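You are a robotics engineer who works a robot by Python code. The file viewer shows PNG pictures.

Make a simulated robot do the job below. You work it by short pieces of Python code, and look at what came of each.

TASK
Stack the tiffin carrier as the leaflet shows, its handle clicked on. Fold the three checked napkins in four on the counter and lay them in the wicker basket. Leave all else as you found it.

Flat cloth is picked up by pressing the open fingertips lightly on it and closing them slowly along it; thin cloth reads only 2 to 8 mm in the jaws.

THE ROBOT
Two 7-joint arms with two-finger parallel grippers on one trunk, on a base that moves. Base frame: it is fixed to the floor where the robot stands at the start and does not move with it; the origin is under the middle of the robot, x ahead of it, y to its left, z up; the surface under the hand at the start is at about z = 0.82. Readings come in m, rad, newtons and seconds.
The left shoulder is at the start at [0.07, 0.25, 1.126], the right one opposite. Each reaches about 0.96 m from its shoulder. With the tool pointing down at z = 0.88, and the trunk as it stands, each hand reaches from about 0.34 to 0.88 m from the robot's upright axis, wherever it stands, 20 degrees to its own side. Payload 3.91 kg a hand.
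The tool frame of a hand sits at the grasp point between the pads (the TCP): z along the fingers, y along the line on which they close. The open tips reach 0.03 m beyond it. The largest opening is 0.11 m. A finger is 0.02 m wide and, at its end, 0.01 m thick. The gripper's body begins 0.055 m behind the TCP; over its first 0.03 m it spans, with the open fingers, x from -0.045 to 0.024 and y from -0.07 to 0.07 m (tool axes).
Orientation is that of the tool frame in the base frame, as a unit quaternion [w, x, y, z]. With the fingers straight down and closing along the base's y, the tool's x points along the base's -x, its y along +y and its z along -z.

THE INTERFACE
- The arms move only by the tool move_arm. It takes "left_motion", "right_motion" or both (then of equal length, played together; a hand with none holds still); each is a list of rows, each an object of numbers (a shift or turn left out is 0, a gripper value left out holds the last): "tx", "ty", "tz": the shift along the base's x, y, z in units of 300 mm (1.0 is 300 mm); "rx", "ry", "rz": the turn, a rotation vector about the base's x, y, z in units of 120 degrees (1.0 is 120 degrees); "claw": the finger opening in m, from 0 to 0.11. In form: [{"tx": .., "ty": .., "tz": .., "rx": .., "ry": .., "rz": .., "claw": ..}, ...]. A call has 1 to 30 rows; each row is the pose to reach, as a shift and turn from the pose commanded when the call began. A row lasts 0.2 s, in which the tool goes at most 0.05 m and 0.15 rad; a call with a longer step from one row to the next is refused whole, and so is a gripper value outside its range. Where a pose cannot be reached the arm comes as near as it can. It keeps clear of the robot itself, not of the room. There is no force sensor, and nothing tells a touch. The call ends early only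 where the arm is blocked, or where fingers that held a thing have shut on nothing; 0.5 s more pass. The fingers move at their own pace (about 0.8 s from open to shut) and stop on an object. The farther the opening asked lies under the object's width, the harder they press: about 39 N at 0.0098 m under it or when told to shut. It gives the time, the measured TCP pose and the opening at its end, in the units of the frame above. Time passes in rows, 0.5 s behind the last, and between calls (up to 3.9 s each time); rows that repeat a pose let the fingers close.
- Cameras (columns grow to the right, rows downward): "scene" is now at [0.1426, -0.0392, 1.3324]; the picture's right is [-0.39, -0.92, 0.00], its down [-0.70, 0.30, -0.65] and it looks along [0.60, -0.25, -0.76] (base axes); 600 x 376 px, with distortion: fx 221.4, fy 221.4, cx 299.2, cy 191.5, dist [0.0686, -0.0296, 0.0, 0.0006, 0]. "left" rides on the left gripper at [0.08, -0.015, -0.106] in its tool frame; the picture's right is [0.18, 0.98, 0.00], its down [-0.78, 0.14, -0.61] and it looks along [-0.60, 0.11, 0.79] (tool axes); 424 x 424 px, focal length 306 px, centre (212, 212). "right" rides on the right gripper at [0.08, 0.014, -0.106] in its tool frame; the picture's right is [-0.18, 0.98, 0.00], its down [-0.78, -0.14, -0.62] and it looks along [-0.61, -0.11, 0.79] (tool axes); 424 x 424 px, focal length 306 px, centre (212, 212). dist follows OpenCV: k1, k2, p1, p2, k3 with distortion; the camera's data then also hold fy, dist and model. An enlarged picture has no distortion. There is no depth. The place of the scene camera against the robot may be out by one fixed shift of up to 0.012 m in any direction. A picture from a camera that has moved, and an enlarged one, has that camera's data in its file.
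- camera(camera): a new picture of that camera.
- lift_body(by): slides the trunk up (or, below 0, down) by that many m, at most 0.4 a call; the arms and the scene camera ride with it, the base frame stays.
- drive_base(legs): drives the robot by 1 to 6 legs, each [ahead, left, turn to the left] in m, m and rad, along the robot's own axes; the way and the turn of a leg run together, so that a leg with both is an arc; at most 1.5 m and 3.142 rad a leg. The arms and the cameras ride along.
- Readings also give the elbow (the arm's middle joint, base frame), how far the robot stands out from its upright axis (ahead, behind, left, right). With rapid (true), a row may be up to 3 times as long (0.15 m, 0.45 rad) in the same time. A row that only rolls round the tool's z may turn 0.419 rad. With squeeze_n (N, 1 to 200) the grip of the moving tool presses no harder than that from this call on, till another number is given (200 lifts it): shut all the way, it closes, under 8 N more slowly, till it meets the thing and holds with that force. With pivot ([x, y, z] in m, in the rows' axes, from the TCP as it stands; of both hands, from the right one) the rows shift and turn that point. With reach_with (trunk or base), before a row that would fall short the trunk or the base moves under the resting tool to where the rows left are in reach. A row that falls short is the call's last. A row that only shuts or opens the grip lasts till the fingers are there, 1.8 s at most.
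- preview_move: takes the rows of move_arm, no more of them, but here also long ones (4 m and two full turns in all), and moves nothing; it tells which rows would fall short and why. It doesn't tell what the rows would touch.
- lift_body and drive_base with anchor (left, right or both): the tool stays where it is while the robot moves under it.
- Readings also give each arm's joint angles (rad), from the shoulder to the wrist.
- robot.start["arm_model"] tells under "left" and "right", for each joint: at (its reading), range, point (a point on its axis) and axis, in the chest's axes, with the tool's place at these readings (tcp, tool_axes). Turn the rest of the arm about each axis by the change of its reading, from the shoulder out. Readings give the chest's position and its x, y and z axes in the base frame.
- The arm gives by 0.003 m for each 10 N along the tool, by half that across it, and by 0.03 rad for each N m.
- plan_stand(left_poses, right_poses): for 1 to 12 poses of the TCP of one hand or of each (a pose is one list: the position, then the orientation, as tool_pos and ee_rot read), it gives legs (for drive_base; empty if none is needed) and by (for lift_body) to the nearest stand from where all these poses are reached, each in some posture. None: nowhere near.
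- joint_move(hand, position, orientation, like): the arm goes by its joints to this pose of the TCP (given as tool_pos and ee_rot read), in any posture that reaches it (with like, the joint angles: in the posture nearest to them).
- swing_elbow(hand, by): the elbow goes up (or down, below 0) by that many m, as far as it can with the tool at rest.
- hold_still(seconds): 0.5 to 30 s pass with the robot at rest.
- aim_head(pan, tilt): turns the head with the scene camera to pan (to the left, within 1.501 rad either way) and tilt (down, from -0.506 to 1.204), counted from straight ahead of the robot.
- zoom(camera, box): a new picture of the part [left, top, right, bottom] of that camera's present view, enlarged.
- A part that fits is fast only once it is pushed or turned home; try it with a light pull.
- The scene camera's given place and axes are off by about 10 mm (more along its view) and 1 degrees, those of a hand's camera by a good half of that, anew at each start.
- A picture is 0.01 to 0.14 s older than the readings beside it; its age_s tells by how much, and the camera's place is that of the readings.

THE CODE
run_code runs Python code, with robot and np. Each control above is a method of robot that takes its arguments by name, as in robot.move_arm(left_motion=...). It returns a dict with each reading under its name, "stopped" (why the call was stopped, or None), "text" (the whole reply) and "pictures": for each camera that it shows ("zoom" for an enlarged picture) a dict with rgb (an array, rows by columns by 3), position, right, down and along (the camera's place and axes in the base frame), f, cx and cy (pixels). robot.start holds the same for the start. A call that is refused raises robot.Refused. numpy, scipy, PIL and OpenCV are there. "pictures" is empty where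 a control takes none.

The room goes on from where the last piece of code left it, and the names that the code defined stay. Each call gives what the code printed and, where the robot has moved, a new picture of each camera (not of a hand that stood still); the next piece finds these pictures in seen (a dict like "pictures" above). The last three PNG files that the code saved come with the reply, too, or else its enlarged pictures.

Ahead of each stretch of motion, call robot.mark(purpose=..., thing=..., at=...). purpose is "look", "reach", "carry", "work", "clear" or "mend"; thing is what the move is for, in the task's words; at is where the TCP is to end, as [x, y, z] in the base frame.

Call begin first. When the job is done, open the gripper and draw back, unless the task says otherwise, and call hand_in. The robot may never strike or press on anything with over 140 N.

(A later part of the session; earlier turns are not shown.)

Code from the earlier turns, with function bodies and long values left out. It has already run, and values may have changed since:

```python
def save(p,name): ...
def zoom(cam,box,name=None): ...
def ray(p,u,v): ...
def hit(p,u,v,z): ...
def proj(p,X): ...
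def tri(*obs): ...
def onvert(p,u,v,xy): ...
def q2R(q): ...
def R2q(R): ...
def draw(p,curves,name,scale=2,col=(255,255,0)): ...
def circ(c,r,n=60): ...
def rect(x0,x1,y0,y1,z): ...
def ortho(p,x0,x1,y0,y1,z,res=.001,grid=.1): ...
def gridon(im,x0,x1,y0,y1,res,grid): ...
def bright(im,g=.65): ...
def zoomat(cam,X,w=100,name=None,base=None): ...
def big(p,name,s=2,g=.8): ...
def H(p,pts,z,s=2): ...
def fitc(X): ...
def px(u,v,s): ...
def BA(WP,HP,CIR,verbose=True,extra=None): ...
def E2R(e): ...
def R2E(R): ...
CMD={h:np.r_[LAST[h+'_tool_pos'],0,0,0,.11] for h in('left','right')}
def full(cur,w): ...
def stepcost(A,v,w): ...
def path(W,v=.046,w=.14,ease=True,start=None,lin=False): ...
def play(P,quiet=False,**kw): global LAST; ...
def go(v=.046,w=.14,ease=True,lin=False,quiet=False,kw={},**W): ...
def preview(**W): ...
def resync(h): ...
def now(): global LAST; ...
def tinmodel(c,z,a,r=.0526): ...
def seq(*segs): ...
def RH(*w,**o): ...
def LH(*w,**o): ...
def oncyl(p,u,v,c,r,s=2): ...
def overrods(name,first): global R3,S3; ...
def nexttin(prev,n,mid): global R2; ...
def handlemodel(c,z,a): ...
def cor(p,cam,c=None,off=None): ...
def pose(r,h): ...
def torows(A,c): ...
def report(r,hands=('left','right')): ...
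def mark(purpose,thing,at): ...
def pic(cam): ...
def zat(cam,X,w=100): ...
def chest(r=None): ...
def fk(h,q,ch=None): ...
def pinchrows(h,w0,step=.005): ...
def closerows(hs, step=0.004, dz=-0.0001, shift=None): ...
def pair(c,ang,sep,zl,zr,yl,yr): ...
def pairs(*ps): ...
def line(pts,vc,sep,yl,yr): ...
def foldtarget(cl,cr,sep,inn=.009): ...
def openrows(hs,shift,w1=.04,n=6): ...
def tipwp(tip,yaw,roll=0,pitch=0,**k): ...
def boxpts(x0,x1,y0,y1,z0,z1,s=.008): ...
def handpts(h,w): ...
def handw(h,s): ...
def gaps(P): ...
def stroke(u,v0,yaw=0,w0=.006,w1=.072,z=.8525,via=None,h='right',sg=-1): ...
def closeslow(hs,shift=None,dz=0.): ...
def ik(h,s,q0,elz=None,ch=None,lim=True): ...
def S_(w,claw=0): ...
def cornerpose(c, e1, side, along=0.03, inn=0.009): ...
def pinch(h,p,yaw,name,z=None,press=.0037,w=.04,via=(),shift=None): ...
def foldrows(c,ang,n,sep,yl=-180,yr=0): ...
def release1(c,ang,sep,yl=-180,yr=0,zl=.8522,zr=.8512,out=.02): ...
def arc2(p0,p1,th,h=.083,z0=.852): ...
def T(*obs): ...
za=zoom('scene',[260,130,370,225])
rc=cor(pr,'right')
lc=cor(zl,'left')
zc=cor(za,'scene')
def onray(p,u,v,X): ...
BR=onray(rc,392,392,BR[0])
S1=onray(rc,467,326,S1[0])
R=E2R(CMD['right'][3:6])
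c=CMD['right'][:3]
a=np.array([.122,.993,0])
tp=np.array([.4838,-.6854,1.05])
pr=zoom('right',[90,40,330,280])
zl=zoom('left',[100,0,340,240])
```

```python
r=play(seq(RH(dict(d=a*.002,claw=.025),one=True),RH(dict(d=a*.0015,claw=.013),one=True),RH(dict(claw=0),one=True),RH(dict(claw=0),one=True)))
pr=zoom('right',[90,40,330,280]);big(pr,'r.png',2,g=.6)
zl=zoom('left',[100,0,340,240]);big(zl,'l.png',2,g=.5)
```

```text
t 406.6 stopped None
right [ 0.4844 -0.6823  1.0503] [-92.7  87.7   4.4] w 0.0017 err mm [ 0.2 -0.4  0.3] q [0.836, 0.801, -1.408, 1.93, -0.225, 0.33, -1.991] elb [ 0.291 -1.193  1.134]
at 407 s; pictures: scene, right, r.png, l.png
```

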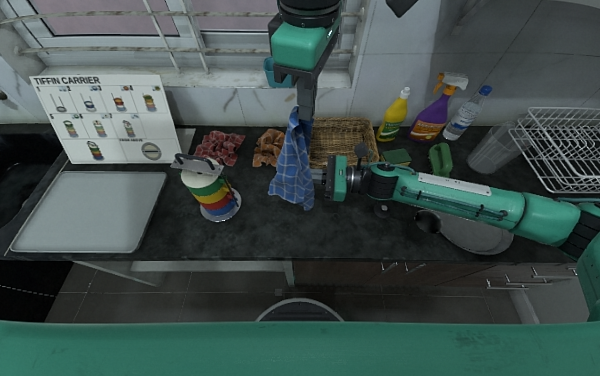

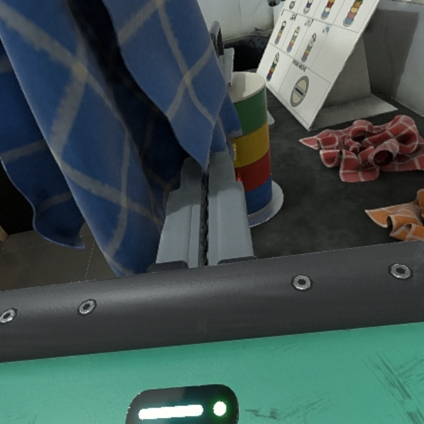

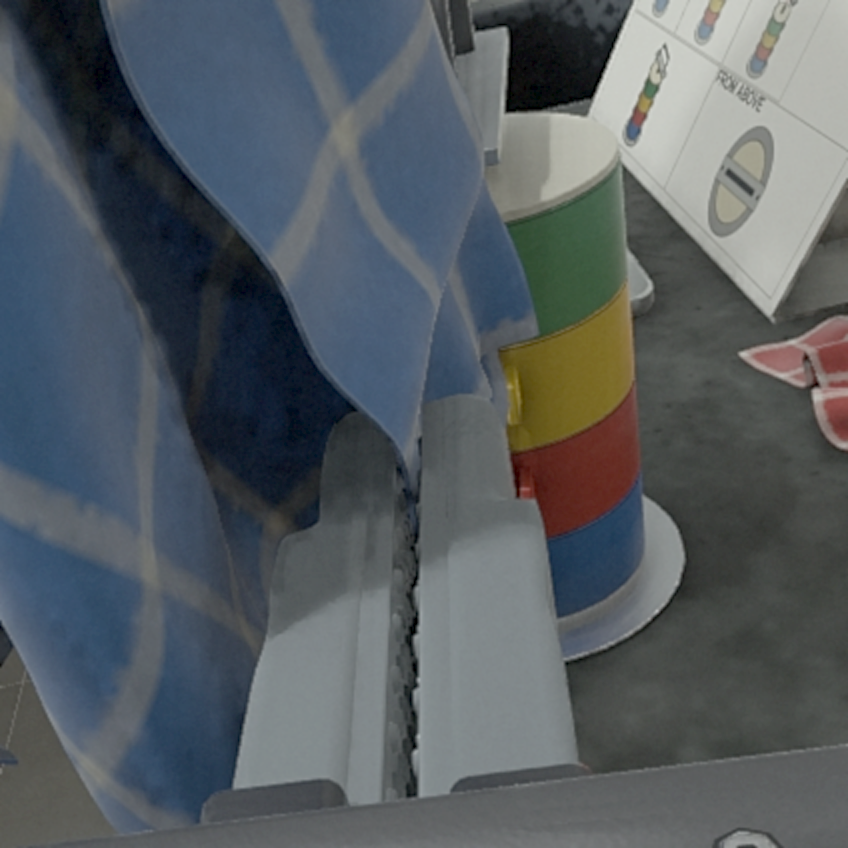

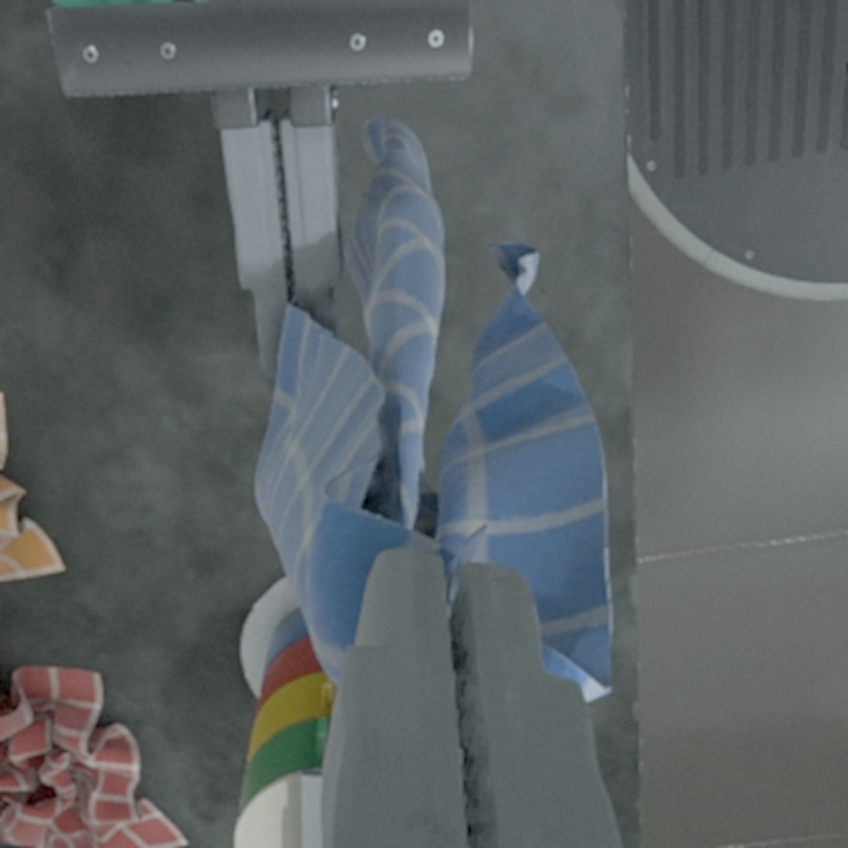

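```python
print(robot.start['arm_model']['left'][6] if isinstance(robot.start['arm_model']['left'],list) else robot.start['arm_model']['left'].keys())
print(E2R([0,0,45])[:,2],E2R([-180,0,15])[:,2],E2R([-90,0,45])[:,2])
print('ang180');preview(left=[dict(p=[.39,-.82,1.17],yaw=90),dict(p=[.39,-.63,1.0]),dict(p=[.39,-.74,.852])],
  right=[tipwp([.615,-.81,1.14],0,roll=40),tipwp([.615,-.62,.97],0,roll=40),tipwp([.615,-.73,.83],0,roll=40)])
print('ang0');preview(left=[dict(p=[.59,-.56,1.17],yaw=-90),dict(p=[.59,-.76,1.0]),dict(p=[.59,-.65,.852])],
  right=[tipwp([.365,-.57,1.14],-180,roll=10),tipwp([.365,-.77,.97],-180,roll=10),tipwp([.365,-.66,.83],-180,roll=10)])
```

```text
dict_keys(['at', 'range', 'point', 'axis', 'slides', 'tcp', 'tool_axes'])
[ 0.      0.7071 -0.7071] [ 0.     -0.2588 -0.9659] [ 0.7071  0.     -0.7071]
ang180
left hand would fall short: row 10, 11, 12, 13 (row 10: joint 3, 7 at its end (1 is at the shoulder); short by 0.042 m and 0.0 rad; the last pose is in reach with the trunk moved by 0.05 m; with reach_with the robot looks for a place from which the rows are in reach)
ang0
every row is in reach
at 407 s; pictures: scene
```

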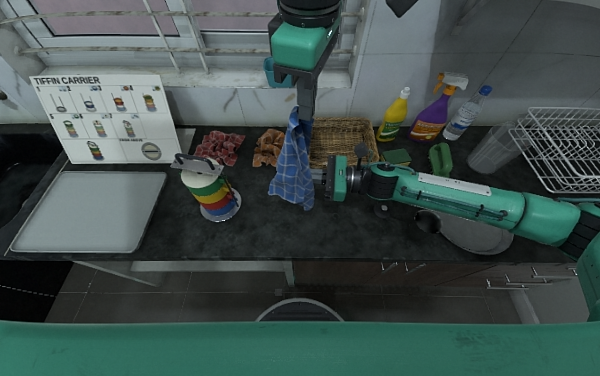

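```python
def gp(h,s,d=None):
    d={'left':.028,'right':.022}[h] if d is None else d
    return s[:3]+E2R(s[3:6])[:,2]*d
def wp_grip(X,e,d): return dict(p=np.array(X)-E2R(e)[:,2]*d,yaw=e[0],pitch=e[1],roll=e[2])
L0=gp('left',CMD['left']);R0_=gp('right',CMD['right']);print(L0,R0_,np.linalg.norm(L0-R0_))
def asm(M,az,el,sep,el_,er_):
    d=np.array([np.cos(np.radians(el))*np.cos(np.radians(az)),np.cos(np.radians(el))*np.sin(np.radians(az)),np.sin(np.radians(el))])*sep/2
    return wp_grip(np.array(M)+d,el_,.028),wp_grip(np.array(M)-d,er_,.022)
K=[asm([.462,-.675,1.16],100,70,.218,[50,0,0],[-95,70,0]),asm([.465,-.68,1.16],85,40,.218,[15,0,0],[-98,42,0]),asm([.47,-.67,1.16],60,12,.22,[-25,0,0],[-120,14,0]),
   asm([.475,-.63,1.155],28,2,.222,[-62,0,0],[-152,3,4]),asm([.478,-.59,1.15],0,0,.224,[-90,0,0],[-180,0,8])]
W=dict(left=[k[0] for k in K],right=[k[1] for k in K])
P=path(W,v=.04,w=.13);g=gaps(P)
print([round(float(np.linalg.norm(gp('left',x)-gp('right',y))),3) for x,y in zip(P['left'],P['right'])])
pv=preview(**W)
assert min(g)>.025 and 'every row' in pv['text']
mark('work','blue napkin',P['right'][-1][:3]);r=play(P)
```

```text
[ 0.44  -0.68   1.272] [ 0.4869 -0.6601  1.0492] 0.22852055859309786
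gap hands 0.047 (row 20/23), to carrier 0.163
[0.224, 0.219, 0.218, 0.218, 0.219, 0.22, 0.22, 0.217, 0.213, 0.211, 0.211, 0.214, 0.219, 0.222, 0.223, 0.222, 0.222, 0.222, 0.221, 0.221, 0.222, 0.223, 0.224]
every row is in reach
t 413.1 stopped None
left [ 0.5895 -0.5909  1.1783] [-89.9   0.4  -0.3] w 0.002 err mm [-0.5 -0.9  0.3] q [1.696, 0.471, -1.625, 1.677, 1.681, -1.569, -0.368] elb [ 0.433 -0.256  1.372]
right [ 0.3662 -0.5881  1.1717] [-179.5   -0.3    7.8] w 0.0017 err mm [ 0.2 -1.2 -0.1] q [2.361, -0.138, -2.087, 1.965, -0.857, 0.972, 1.592] elb [ 0.355 -0.847  1.6  ]
at 413 s; pictures: scene, right, left
```

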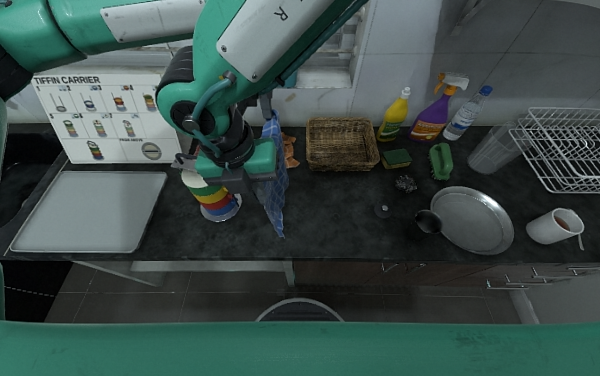

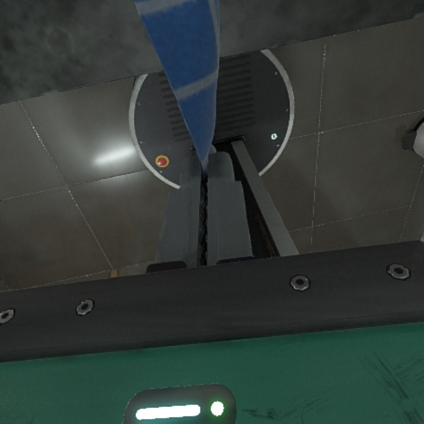

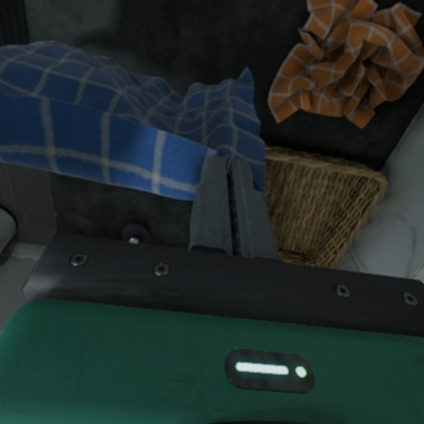

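```python
za=zoom('scene',[200,110,380,270]);big(za,'z.png',2,g=.7)
pr=pic('right');big(pr,'r.png',2,g=.6)
pl=pic('left');big(pl,'l.png',2,g=.5)
```

```text
at 415 s; pictures: z.png, r.png, l.png
```

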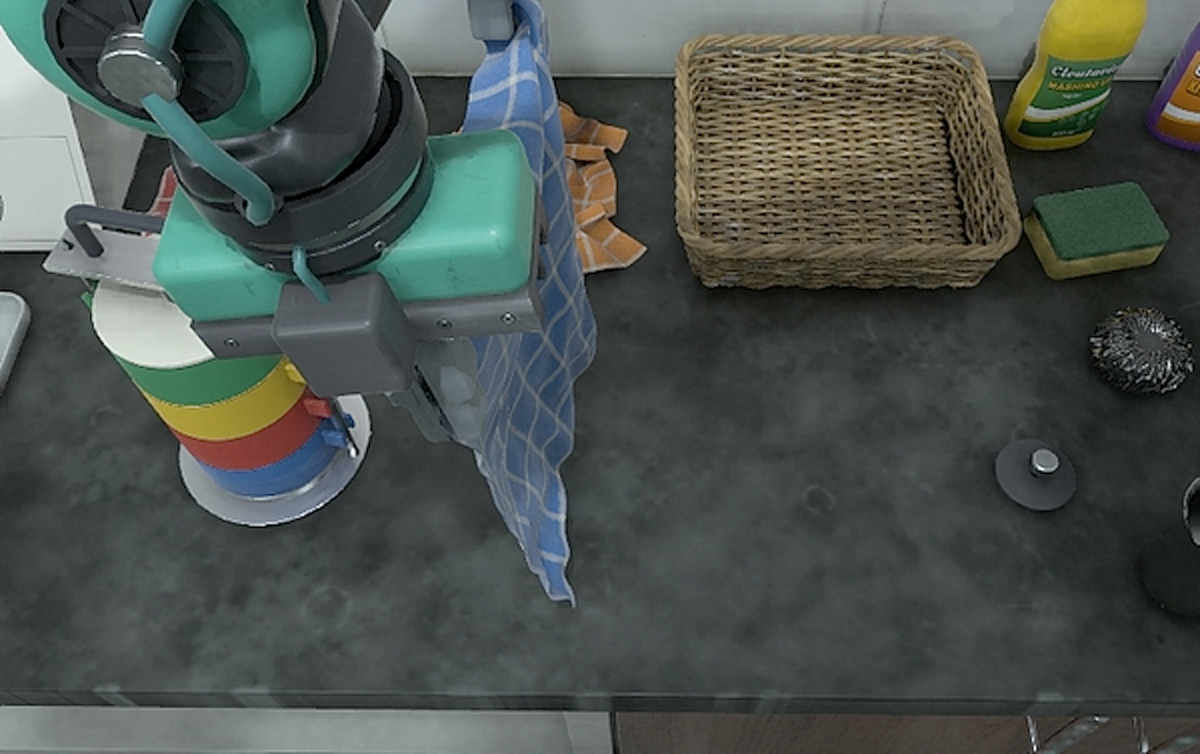

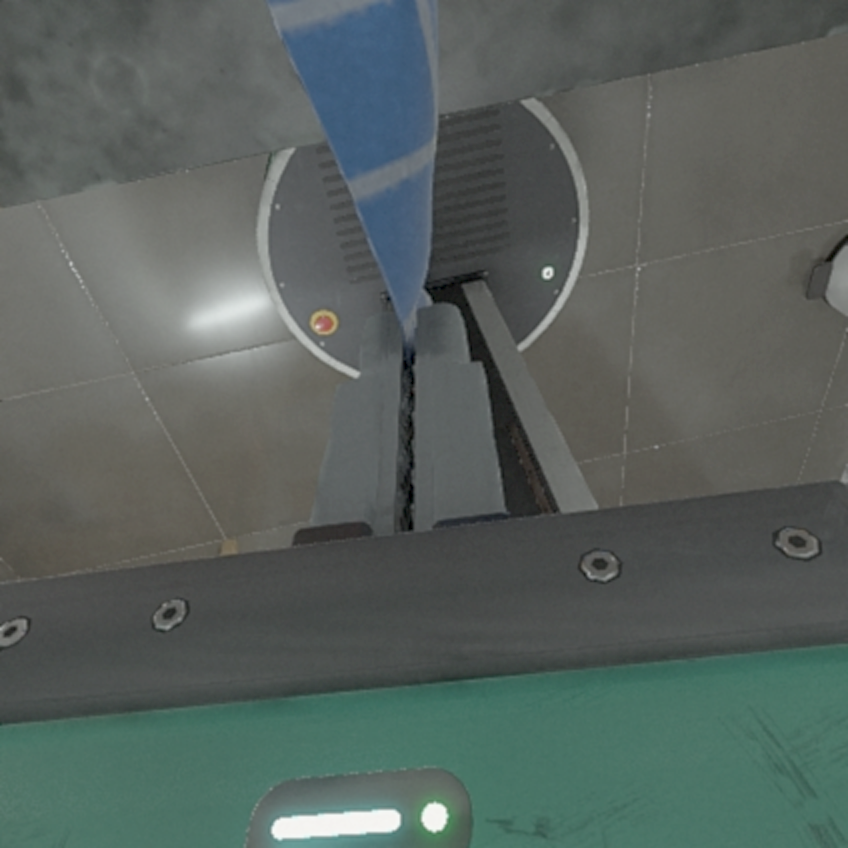

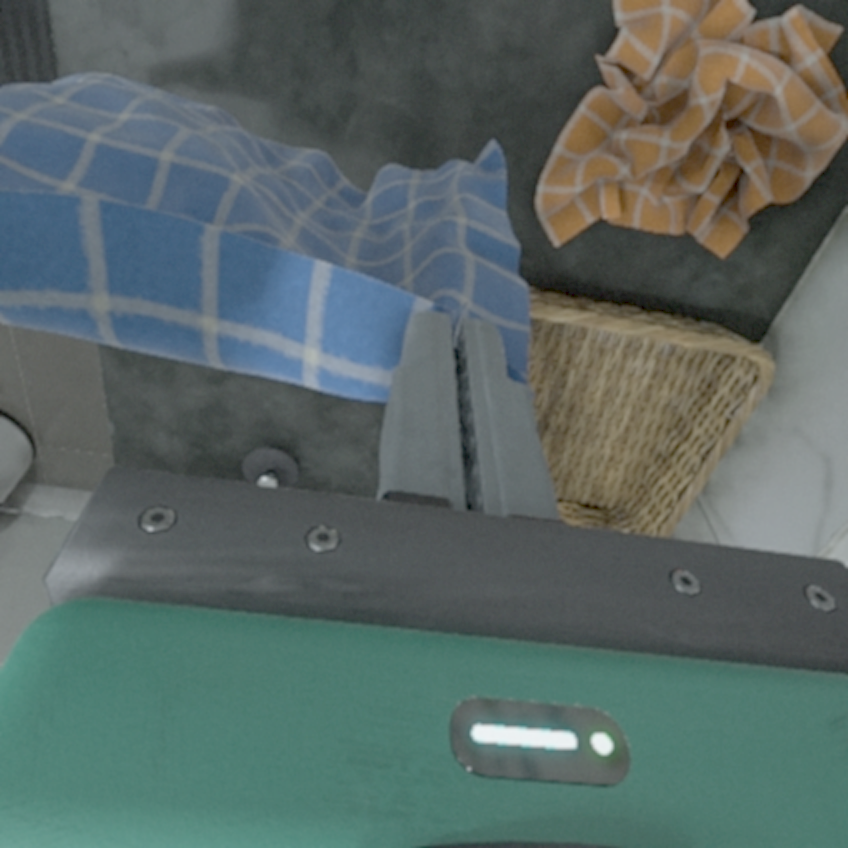

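```python
def layB(pts,ul=.589,ur=.366,dv=-.018,dz=.004):
    return dict(left=[wp_grip([ul,v,z],[-90,0,0],.028) for v,z in pts],right=[wp_grip([ur,v+dv,z+dz],[-180,0,8],.022) for v,z in pts])
W=layB([(-.548,1.143),(-.548,1.122),(-.59,1.09),(-.665,1.037),(-.755,.977)])
P=path(W,v=.026);g=gaps(P);pv=preview(**W);assert min(g)>.025 and 'every row' in pv['text']
r=play(P)
za=zoom('scene',[230,140,380,270]);big(za,'z.png',2,g=.7)
```

```text
gap hands 0.047 (row 3/14), to carrier 0.124
every row is in reach
t 418.9 stopped None
left [ 0.5889 -0.7553  1.0052] [-89.9   0.4  -0.3] w 0.002 err mm [-0.1 -0.3  0.2] q [1.443, 0.065, -1.742, 1.342, 1.484, -1.375, -0.274] elb [ 0.467 -0.414  1.274]
right [ 0.3663 -0.7704  1.0029] [-179.9   -0.4    7.8] w 0.0017 err mm [ 0.3 -0.4  0.1] q [1.967, 0.187, -2.41, 2.26, -1.665, 0.871, 1.922] elb [ 0.442 -0.981  1.467]
at 419 s; pictures: scene, right, left, z.png
```

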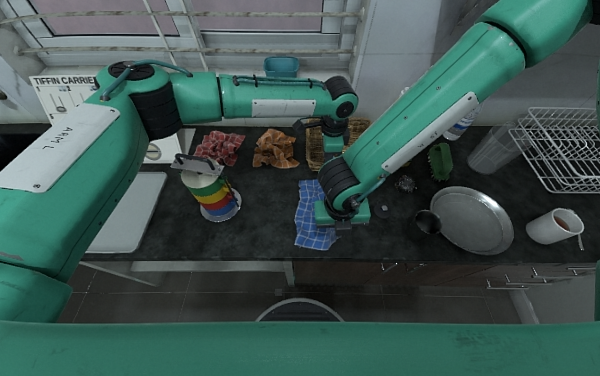

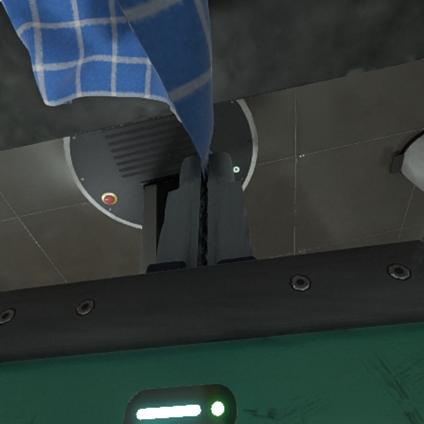

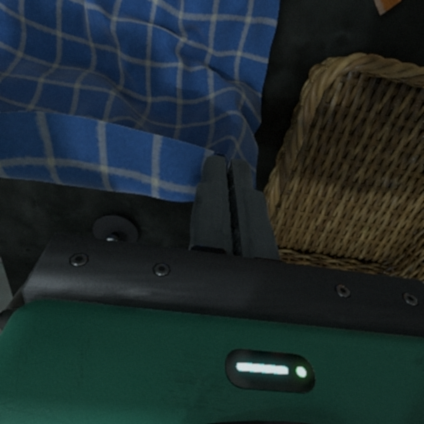

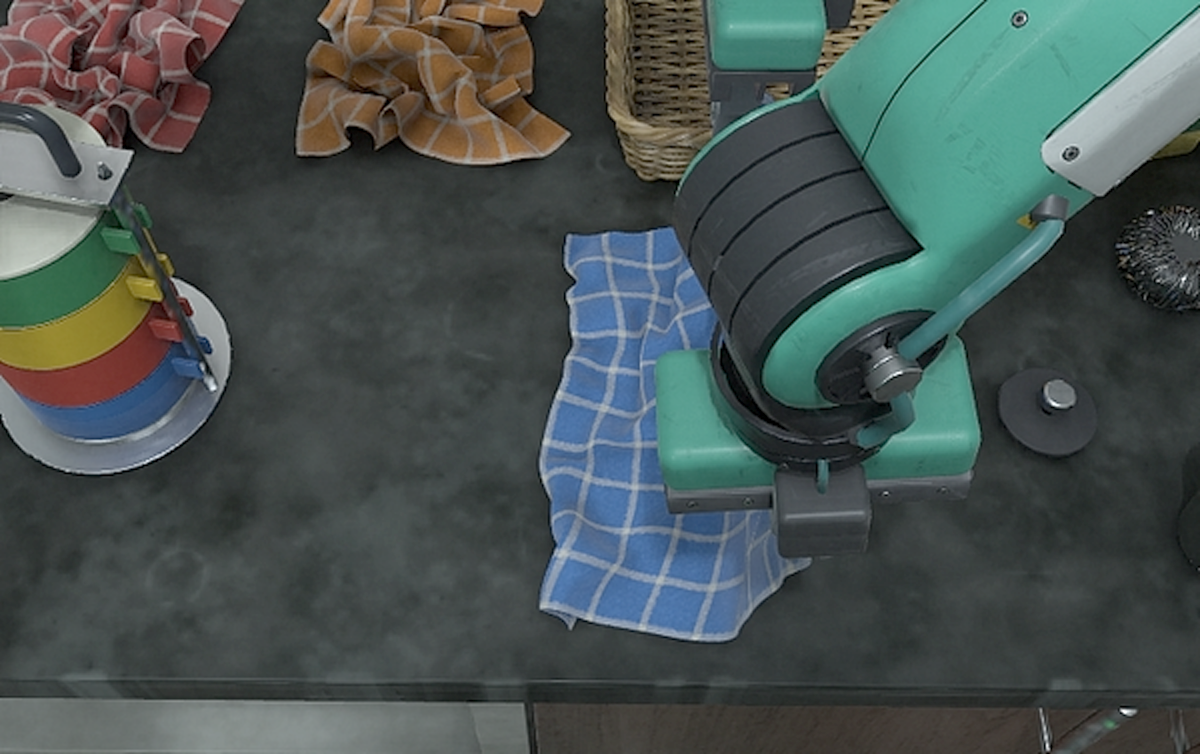

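```python
zc=cor(za,'scene');Q=H(zc,[(566,235),(566,296),(541,460),(556,545),(540,607),(571,629),(735,638),(670,228)],.822);print(Q.round(3))
z1=zat('scene',[.41,-.69,.82],60);big(z1,'z1.png',2,g=.7)
z2=zat('scene',[.57,-.69,.82],60);big(z2,'z2.png',2,g=.7)
z3=zoom('right',[0,0,180,180]);big(z3,'r.png',2,g=.6)
```

```text
[[ 0.628 -0.666  0.822]
 [ 0.581 -0.666  0.822]
 [ 0.469 -0.652  0.822]
 [ 0.417 -0.661  0.822]
 [ 0.381 -0.652  0.822]
 [ 0.369 -0.669  0.822]
 [ 0.364 -0.758  0.822]
 [ 0.633 -0.734  0.822]]
at 419 s; pictures: z1.png, z2.png, r.png
```

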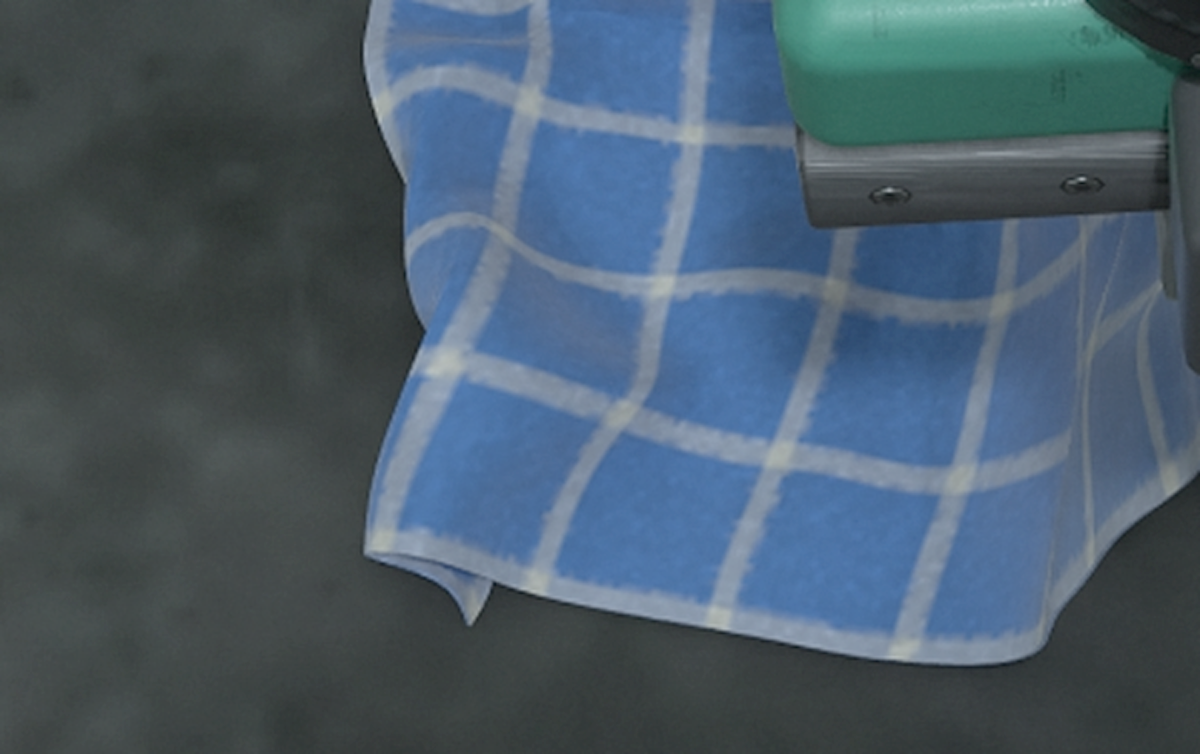

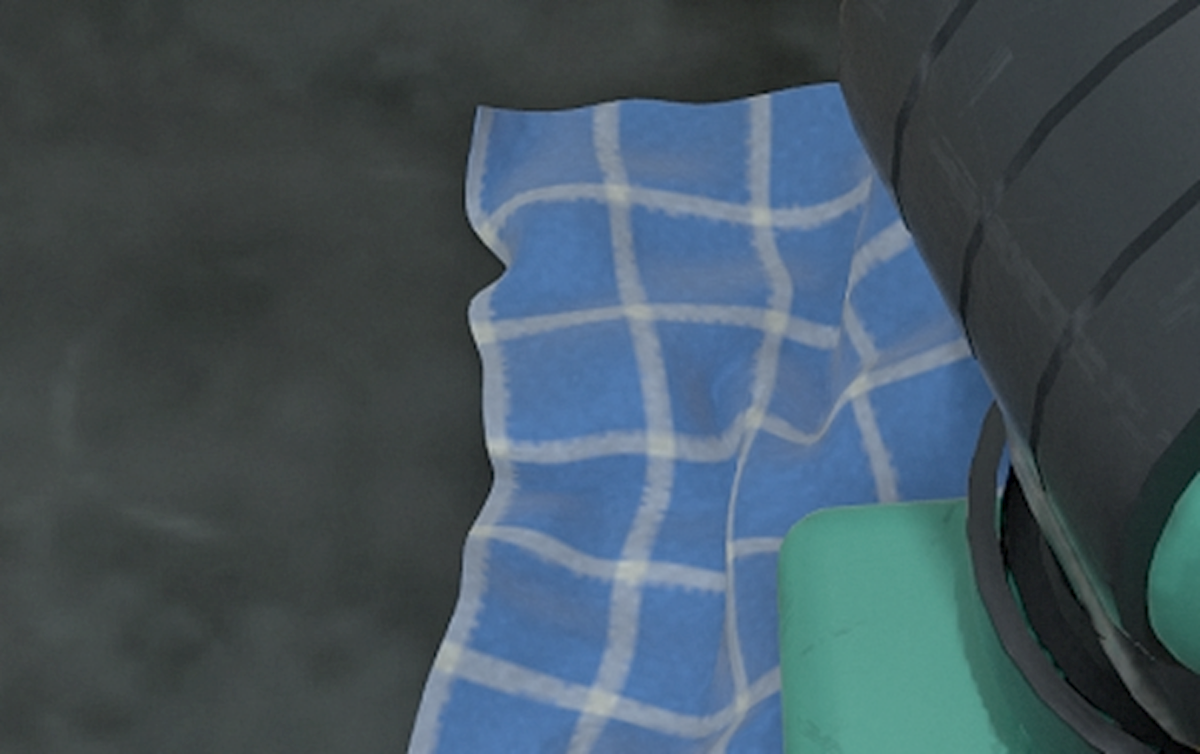

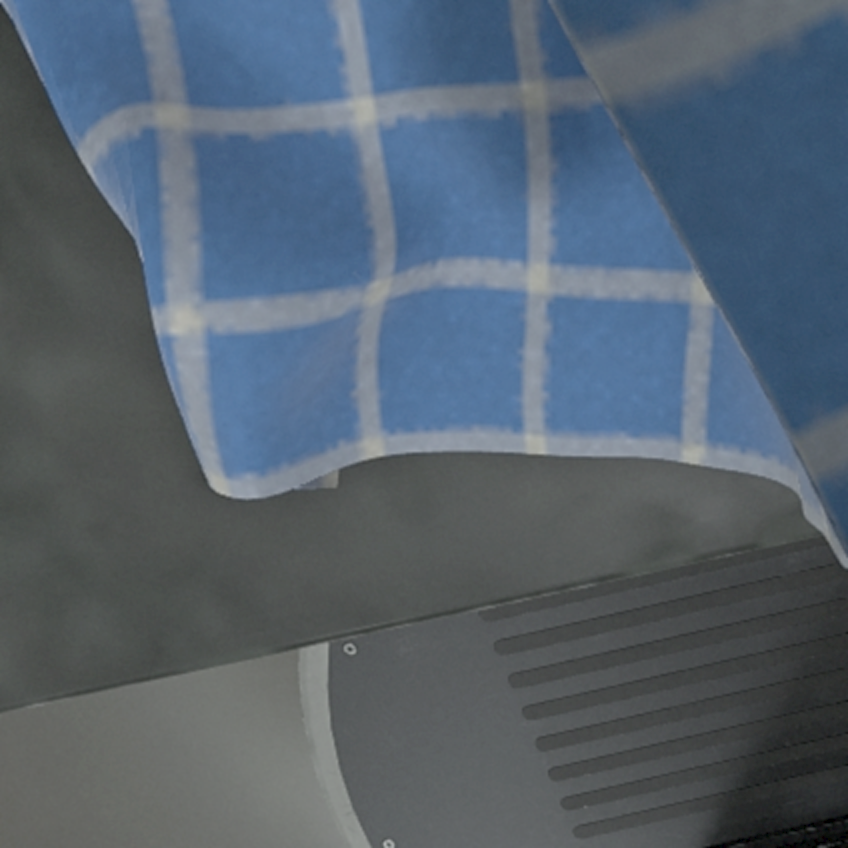

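```python
tl=np.array([.585,-.672]);tr=np.array([.384,-.664])
def fB(d,z,sepx=0): return wp_grip([tl[0],tl[1]-d,z],[-92,0,0],.028),wp_grip([tr[0]-sepx,tr[1]-d,z+.006],[-182,0,10],.022)
K=[fB(.082,.932,.012),fB(.038,.885,.006),fB(.003,.846)]
W=dict(left=[k[0] for k in K],right=[k[1] for k in K])
P=path(W,v=.026);g=gaps(P);pv=preview(**W);assert min(g)>.02 and 'every row' in pv['text']
mark('work','blue napkin',[*tl,.852]);r=play(P)
big(pic('left'),'l.png',2,g=.5);big(pic('right'),'r.png',2,g=.6)
za=zoom('scene',[230,140,380,270]);big(za,'z.png',2,g=.7)
```

```text
gap hands 0.025 (row 8/9), to carrier 0.103
every row is in reach
t 421.9 stopped None
left [ 0.5848 -0.6754  0.8746] [-92.    0.1   0.1] w 0.002 err mm [-0.2 -0.4  0.6] q [1.271, 0.194, -1.847, 1.339, 1.337, -1.189, -0.375] elb [ 0.447 -0.361  1.21 ]
right [ 0.3841 -0.6631  0.8736] [178.4  -0.1   9.7] w 0.0017 err mm [ 0.   0.  -0.1] q [1.517, 0.0, -2.292, 1.831, -1.782, 1.056, 1.941] elb [ 0.47  -0.903  1.298]
at 422 s; pictures: scene, right, left, l.png, r.png, z.png
```

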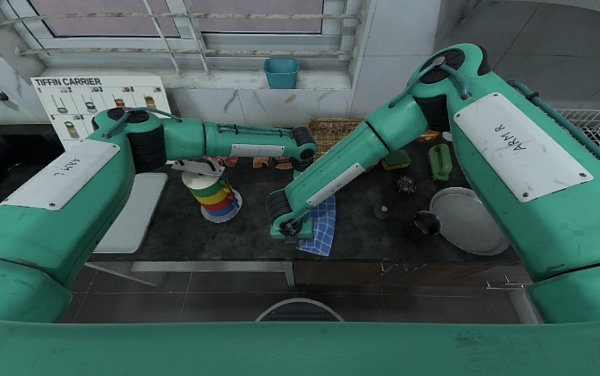

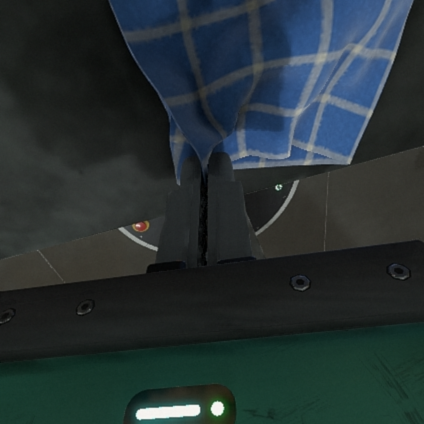

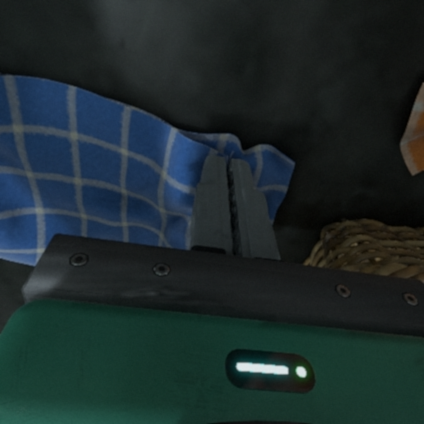

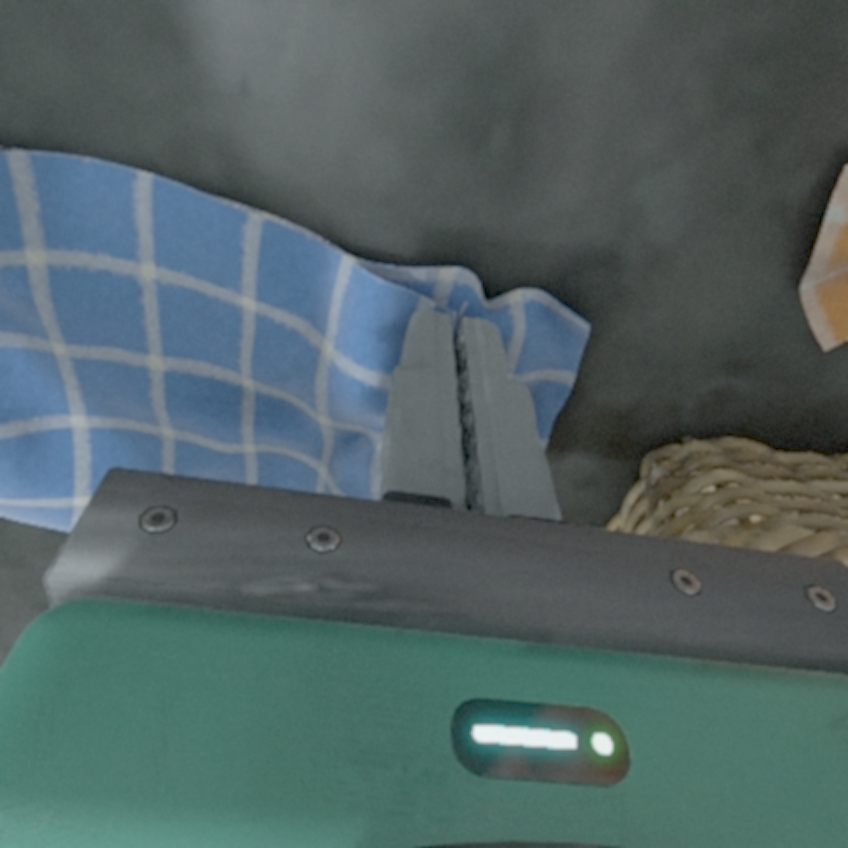

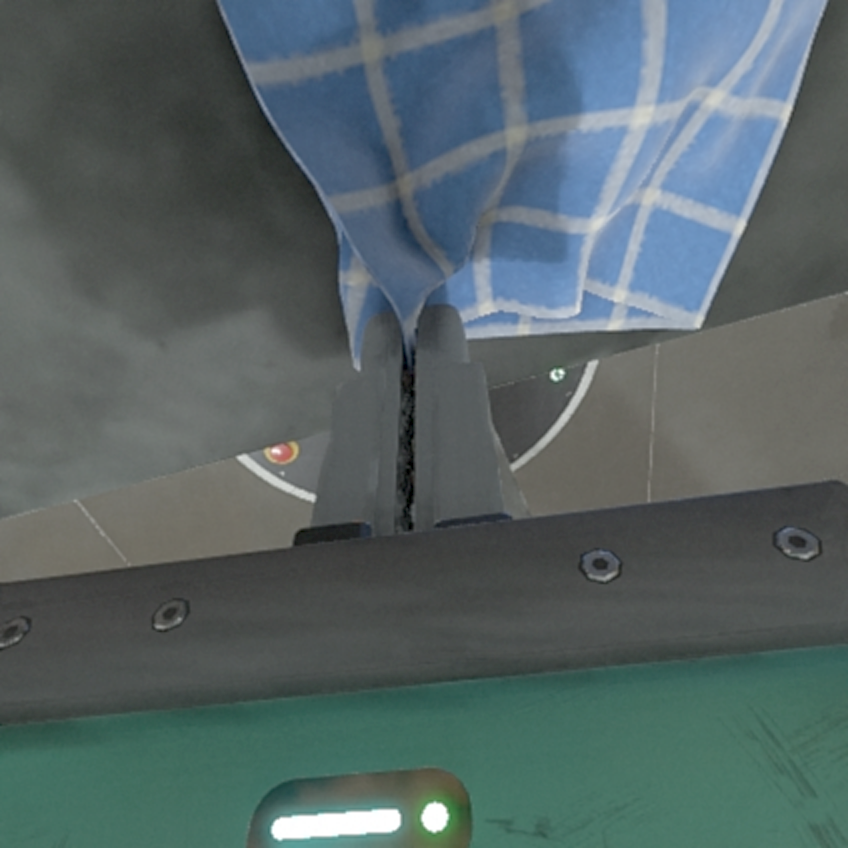

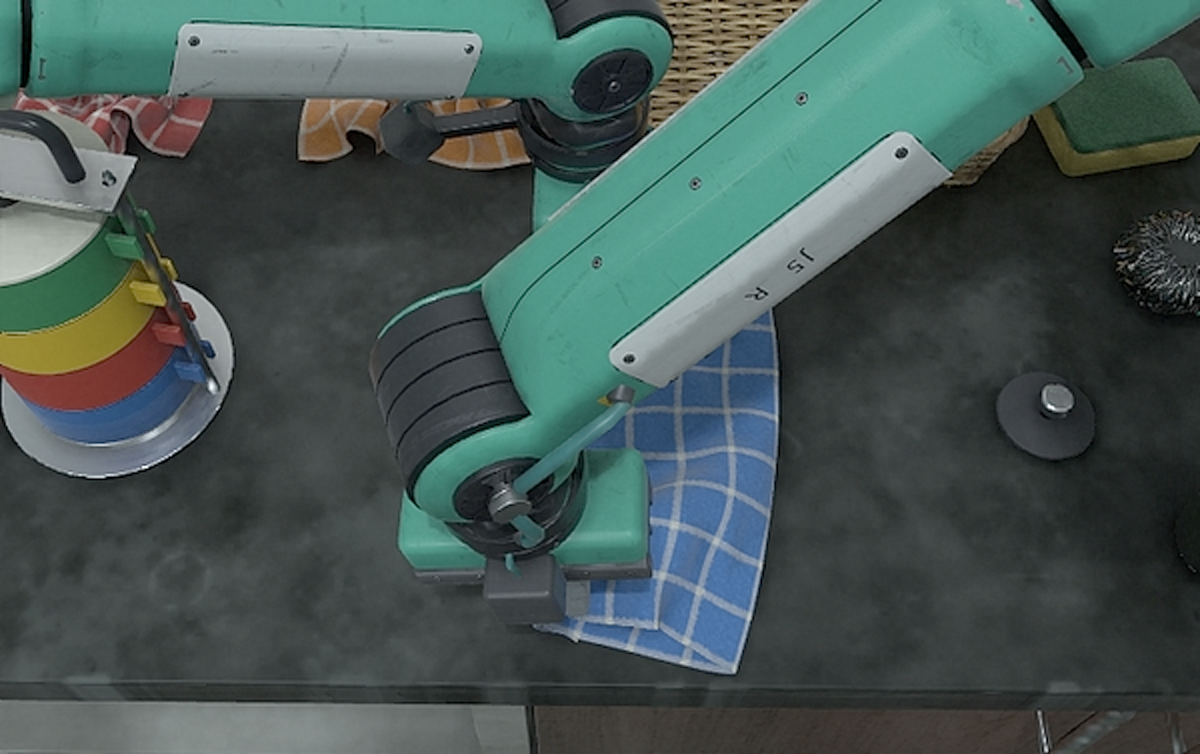

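```python
z1=zat('scene',[.40,-.72,.82],45);big(z1,'z1.png',2,g=.7)
z3=zoom('right',[160,0,424,264]);big(z3,'r.png',2,g=.55)
```

```text
at 422 s; pictures: z1.png, r.png
```

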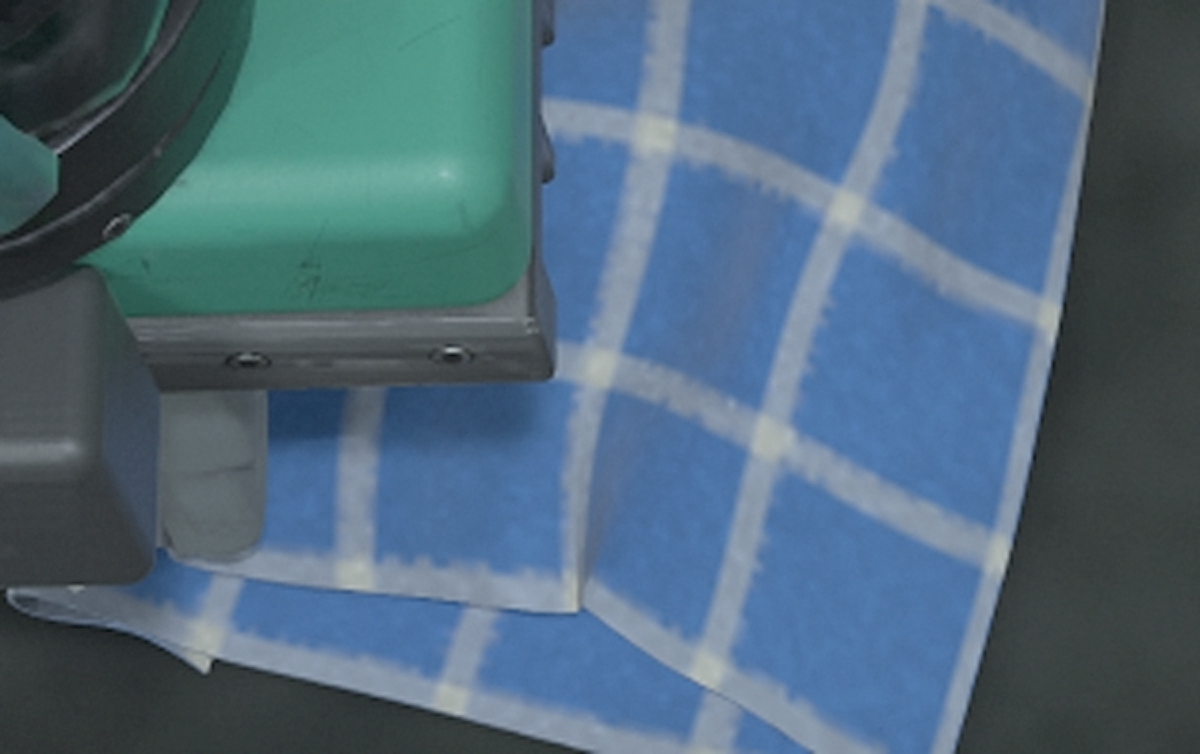

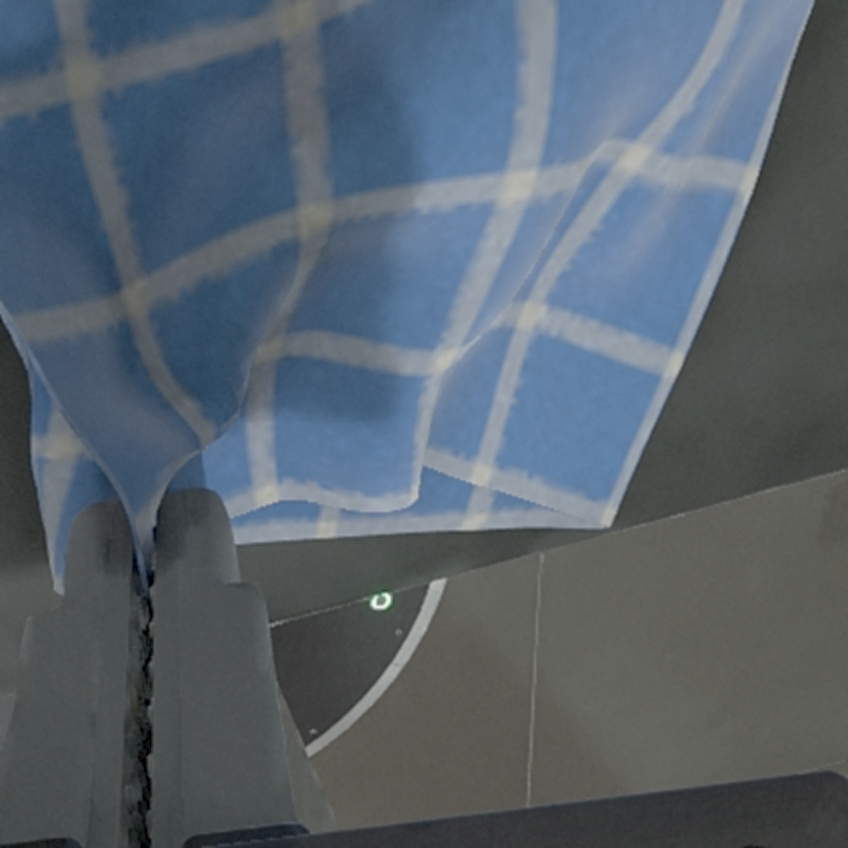

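```python
zc=cor(z1,'scene');print(H(zc,[(10,597),(205,640),(452,697),(355,572)],.824).round(3))
lc=cor(pic('left'),'left');print(H(lc,[(590,326),(455,266),(520,289)],.824).round(3),H(lc,[(350,257)],.842).round(3))
Lw=dict(p=[.583,-.672,.8522],yaw=-92);Rw=wp_grip([.377,-.640,.8335],[-184,0,10],.022)
P=path(dict(left=[dict(p=[.584,-.673,.862]),Lw],right=[wp_grip([.379,-.645,.843],[-183,0,10],.022),Rw]),v=.012,ease=False)
g=gaps(P);assert min(g)>.02
r=play(P)
e=np.array([1,0,0.])
O=openrows(['left'],dict(left=e*.02));A=np.repeat(CMD['right'][None],7,0);A[:,6]=.014;A[:,1]+=np.array([.002,.004,.012,.02,.028,.036,.044]);O['right']=A
g=gaps(O);r=play(O)
big(pic('left'),'l.png',2,g=.5);big(pic('right'),'r.png',2,g=.6)
za=zoom('scene',[230,140,380,270]);big(za,'z.png',2,g=.7)
```

```text
[[ 0.372 -0.648  0.824]
 [ 0.366 -0.672  0.824]
 [ 0.36  -0.701  0.824]
 [ 0.375 -0.689  0.824]]
[[ 0.629 -0.675  0.824]
 [ 0.585 -0.662  0.824]
 [ 0.605 -0.666  0.824]] [[ 0.556 -0.656  0.842]]
gap hands 0.027 (row 0/3), to carrier 0.099
t 423.0 stopped None
left [ 0.5825 -0.6724  0.8537] [-92.    0.1   0.1] w 0.002 err mm [-0.5 -0.4  1.5] q [1.237, 0.188, -1.855, 1.307, 1.316, -1.164, -0.387] elb [ 0.443 -0.363  1.198]
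right [ 0.3774 -0.6359  0.8557] [176.1  -0.3   9.8] w 0.0017 err mm [0.2 0.3 0.5] q [1.459, -0.059, -2.279, 1.749, -1.772, 1.068, 1.97] elb [ 0.466 -0.88   1.275]
gap hands 0.031 (row 0/7), to carrier 0.099
t 424.9 stopped None
left [ 0.6028 -0.672   0.8534] [-92.   -0.   -0.5] w 0.0403 err mm [-0.2  0.   1.2] q [1.23, 0.166, -1.836, 1.222, 1.347, -1.168, -0.461] elb [ 0.443 -0.372  1.196]
right [ 0.3772 -0.5922  0.8553] [176.1  -0.4   9.8] w 0.0137 err mm [-0.  -0.   0.1] q [1.388, -0.115, -2.199, 1.646, -1.765, 1.152, 1.934] elb [ 0.458 -0.856  1.251]
at 425 s; pictures: scene, right, left, l.png, r.png, z.png
```

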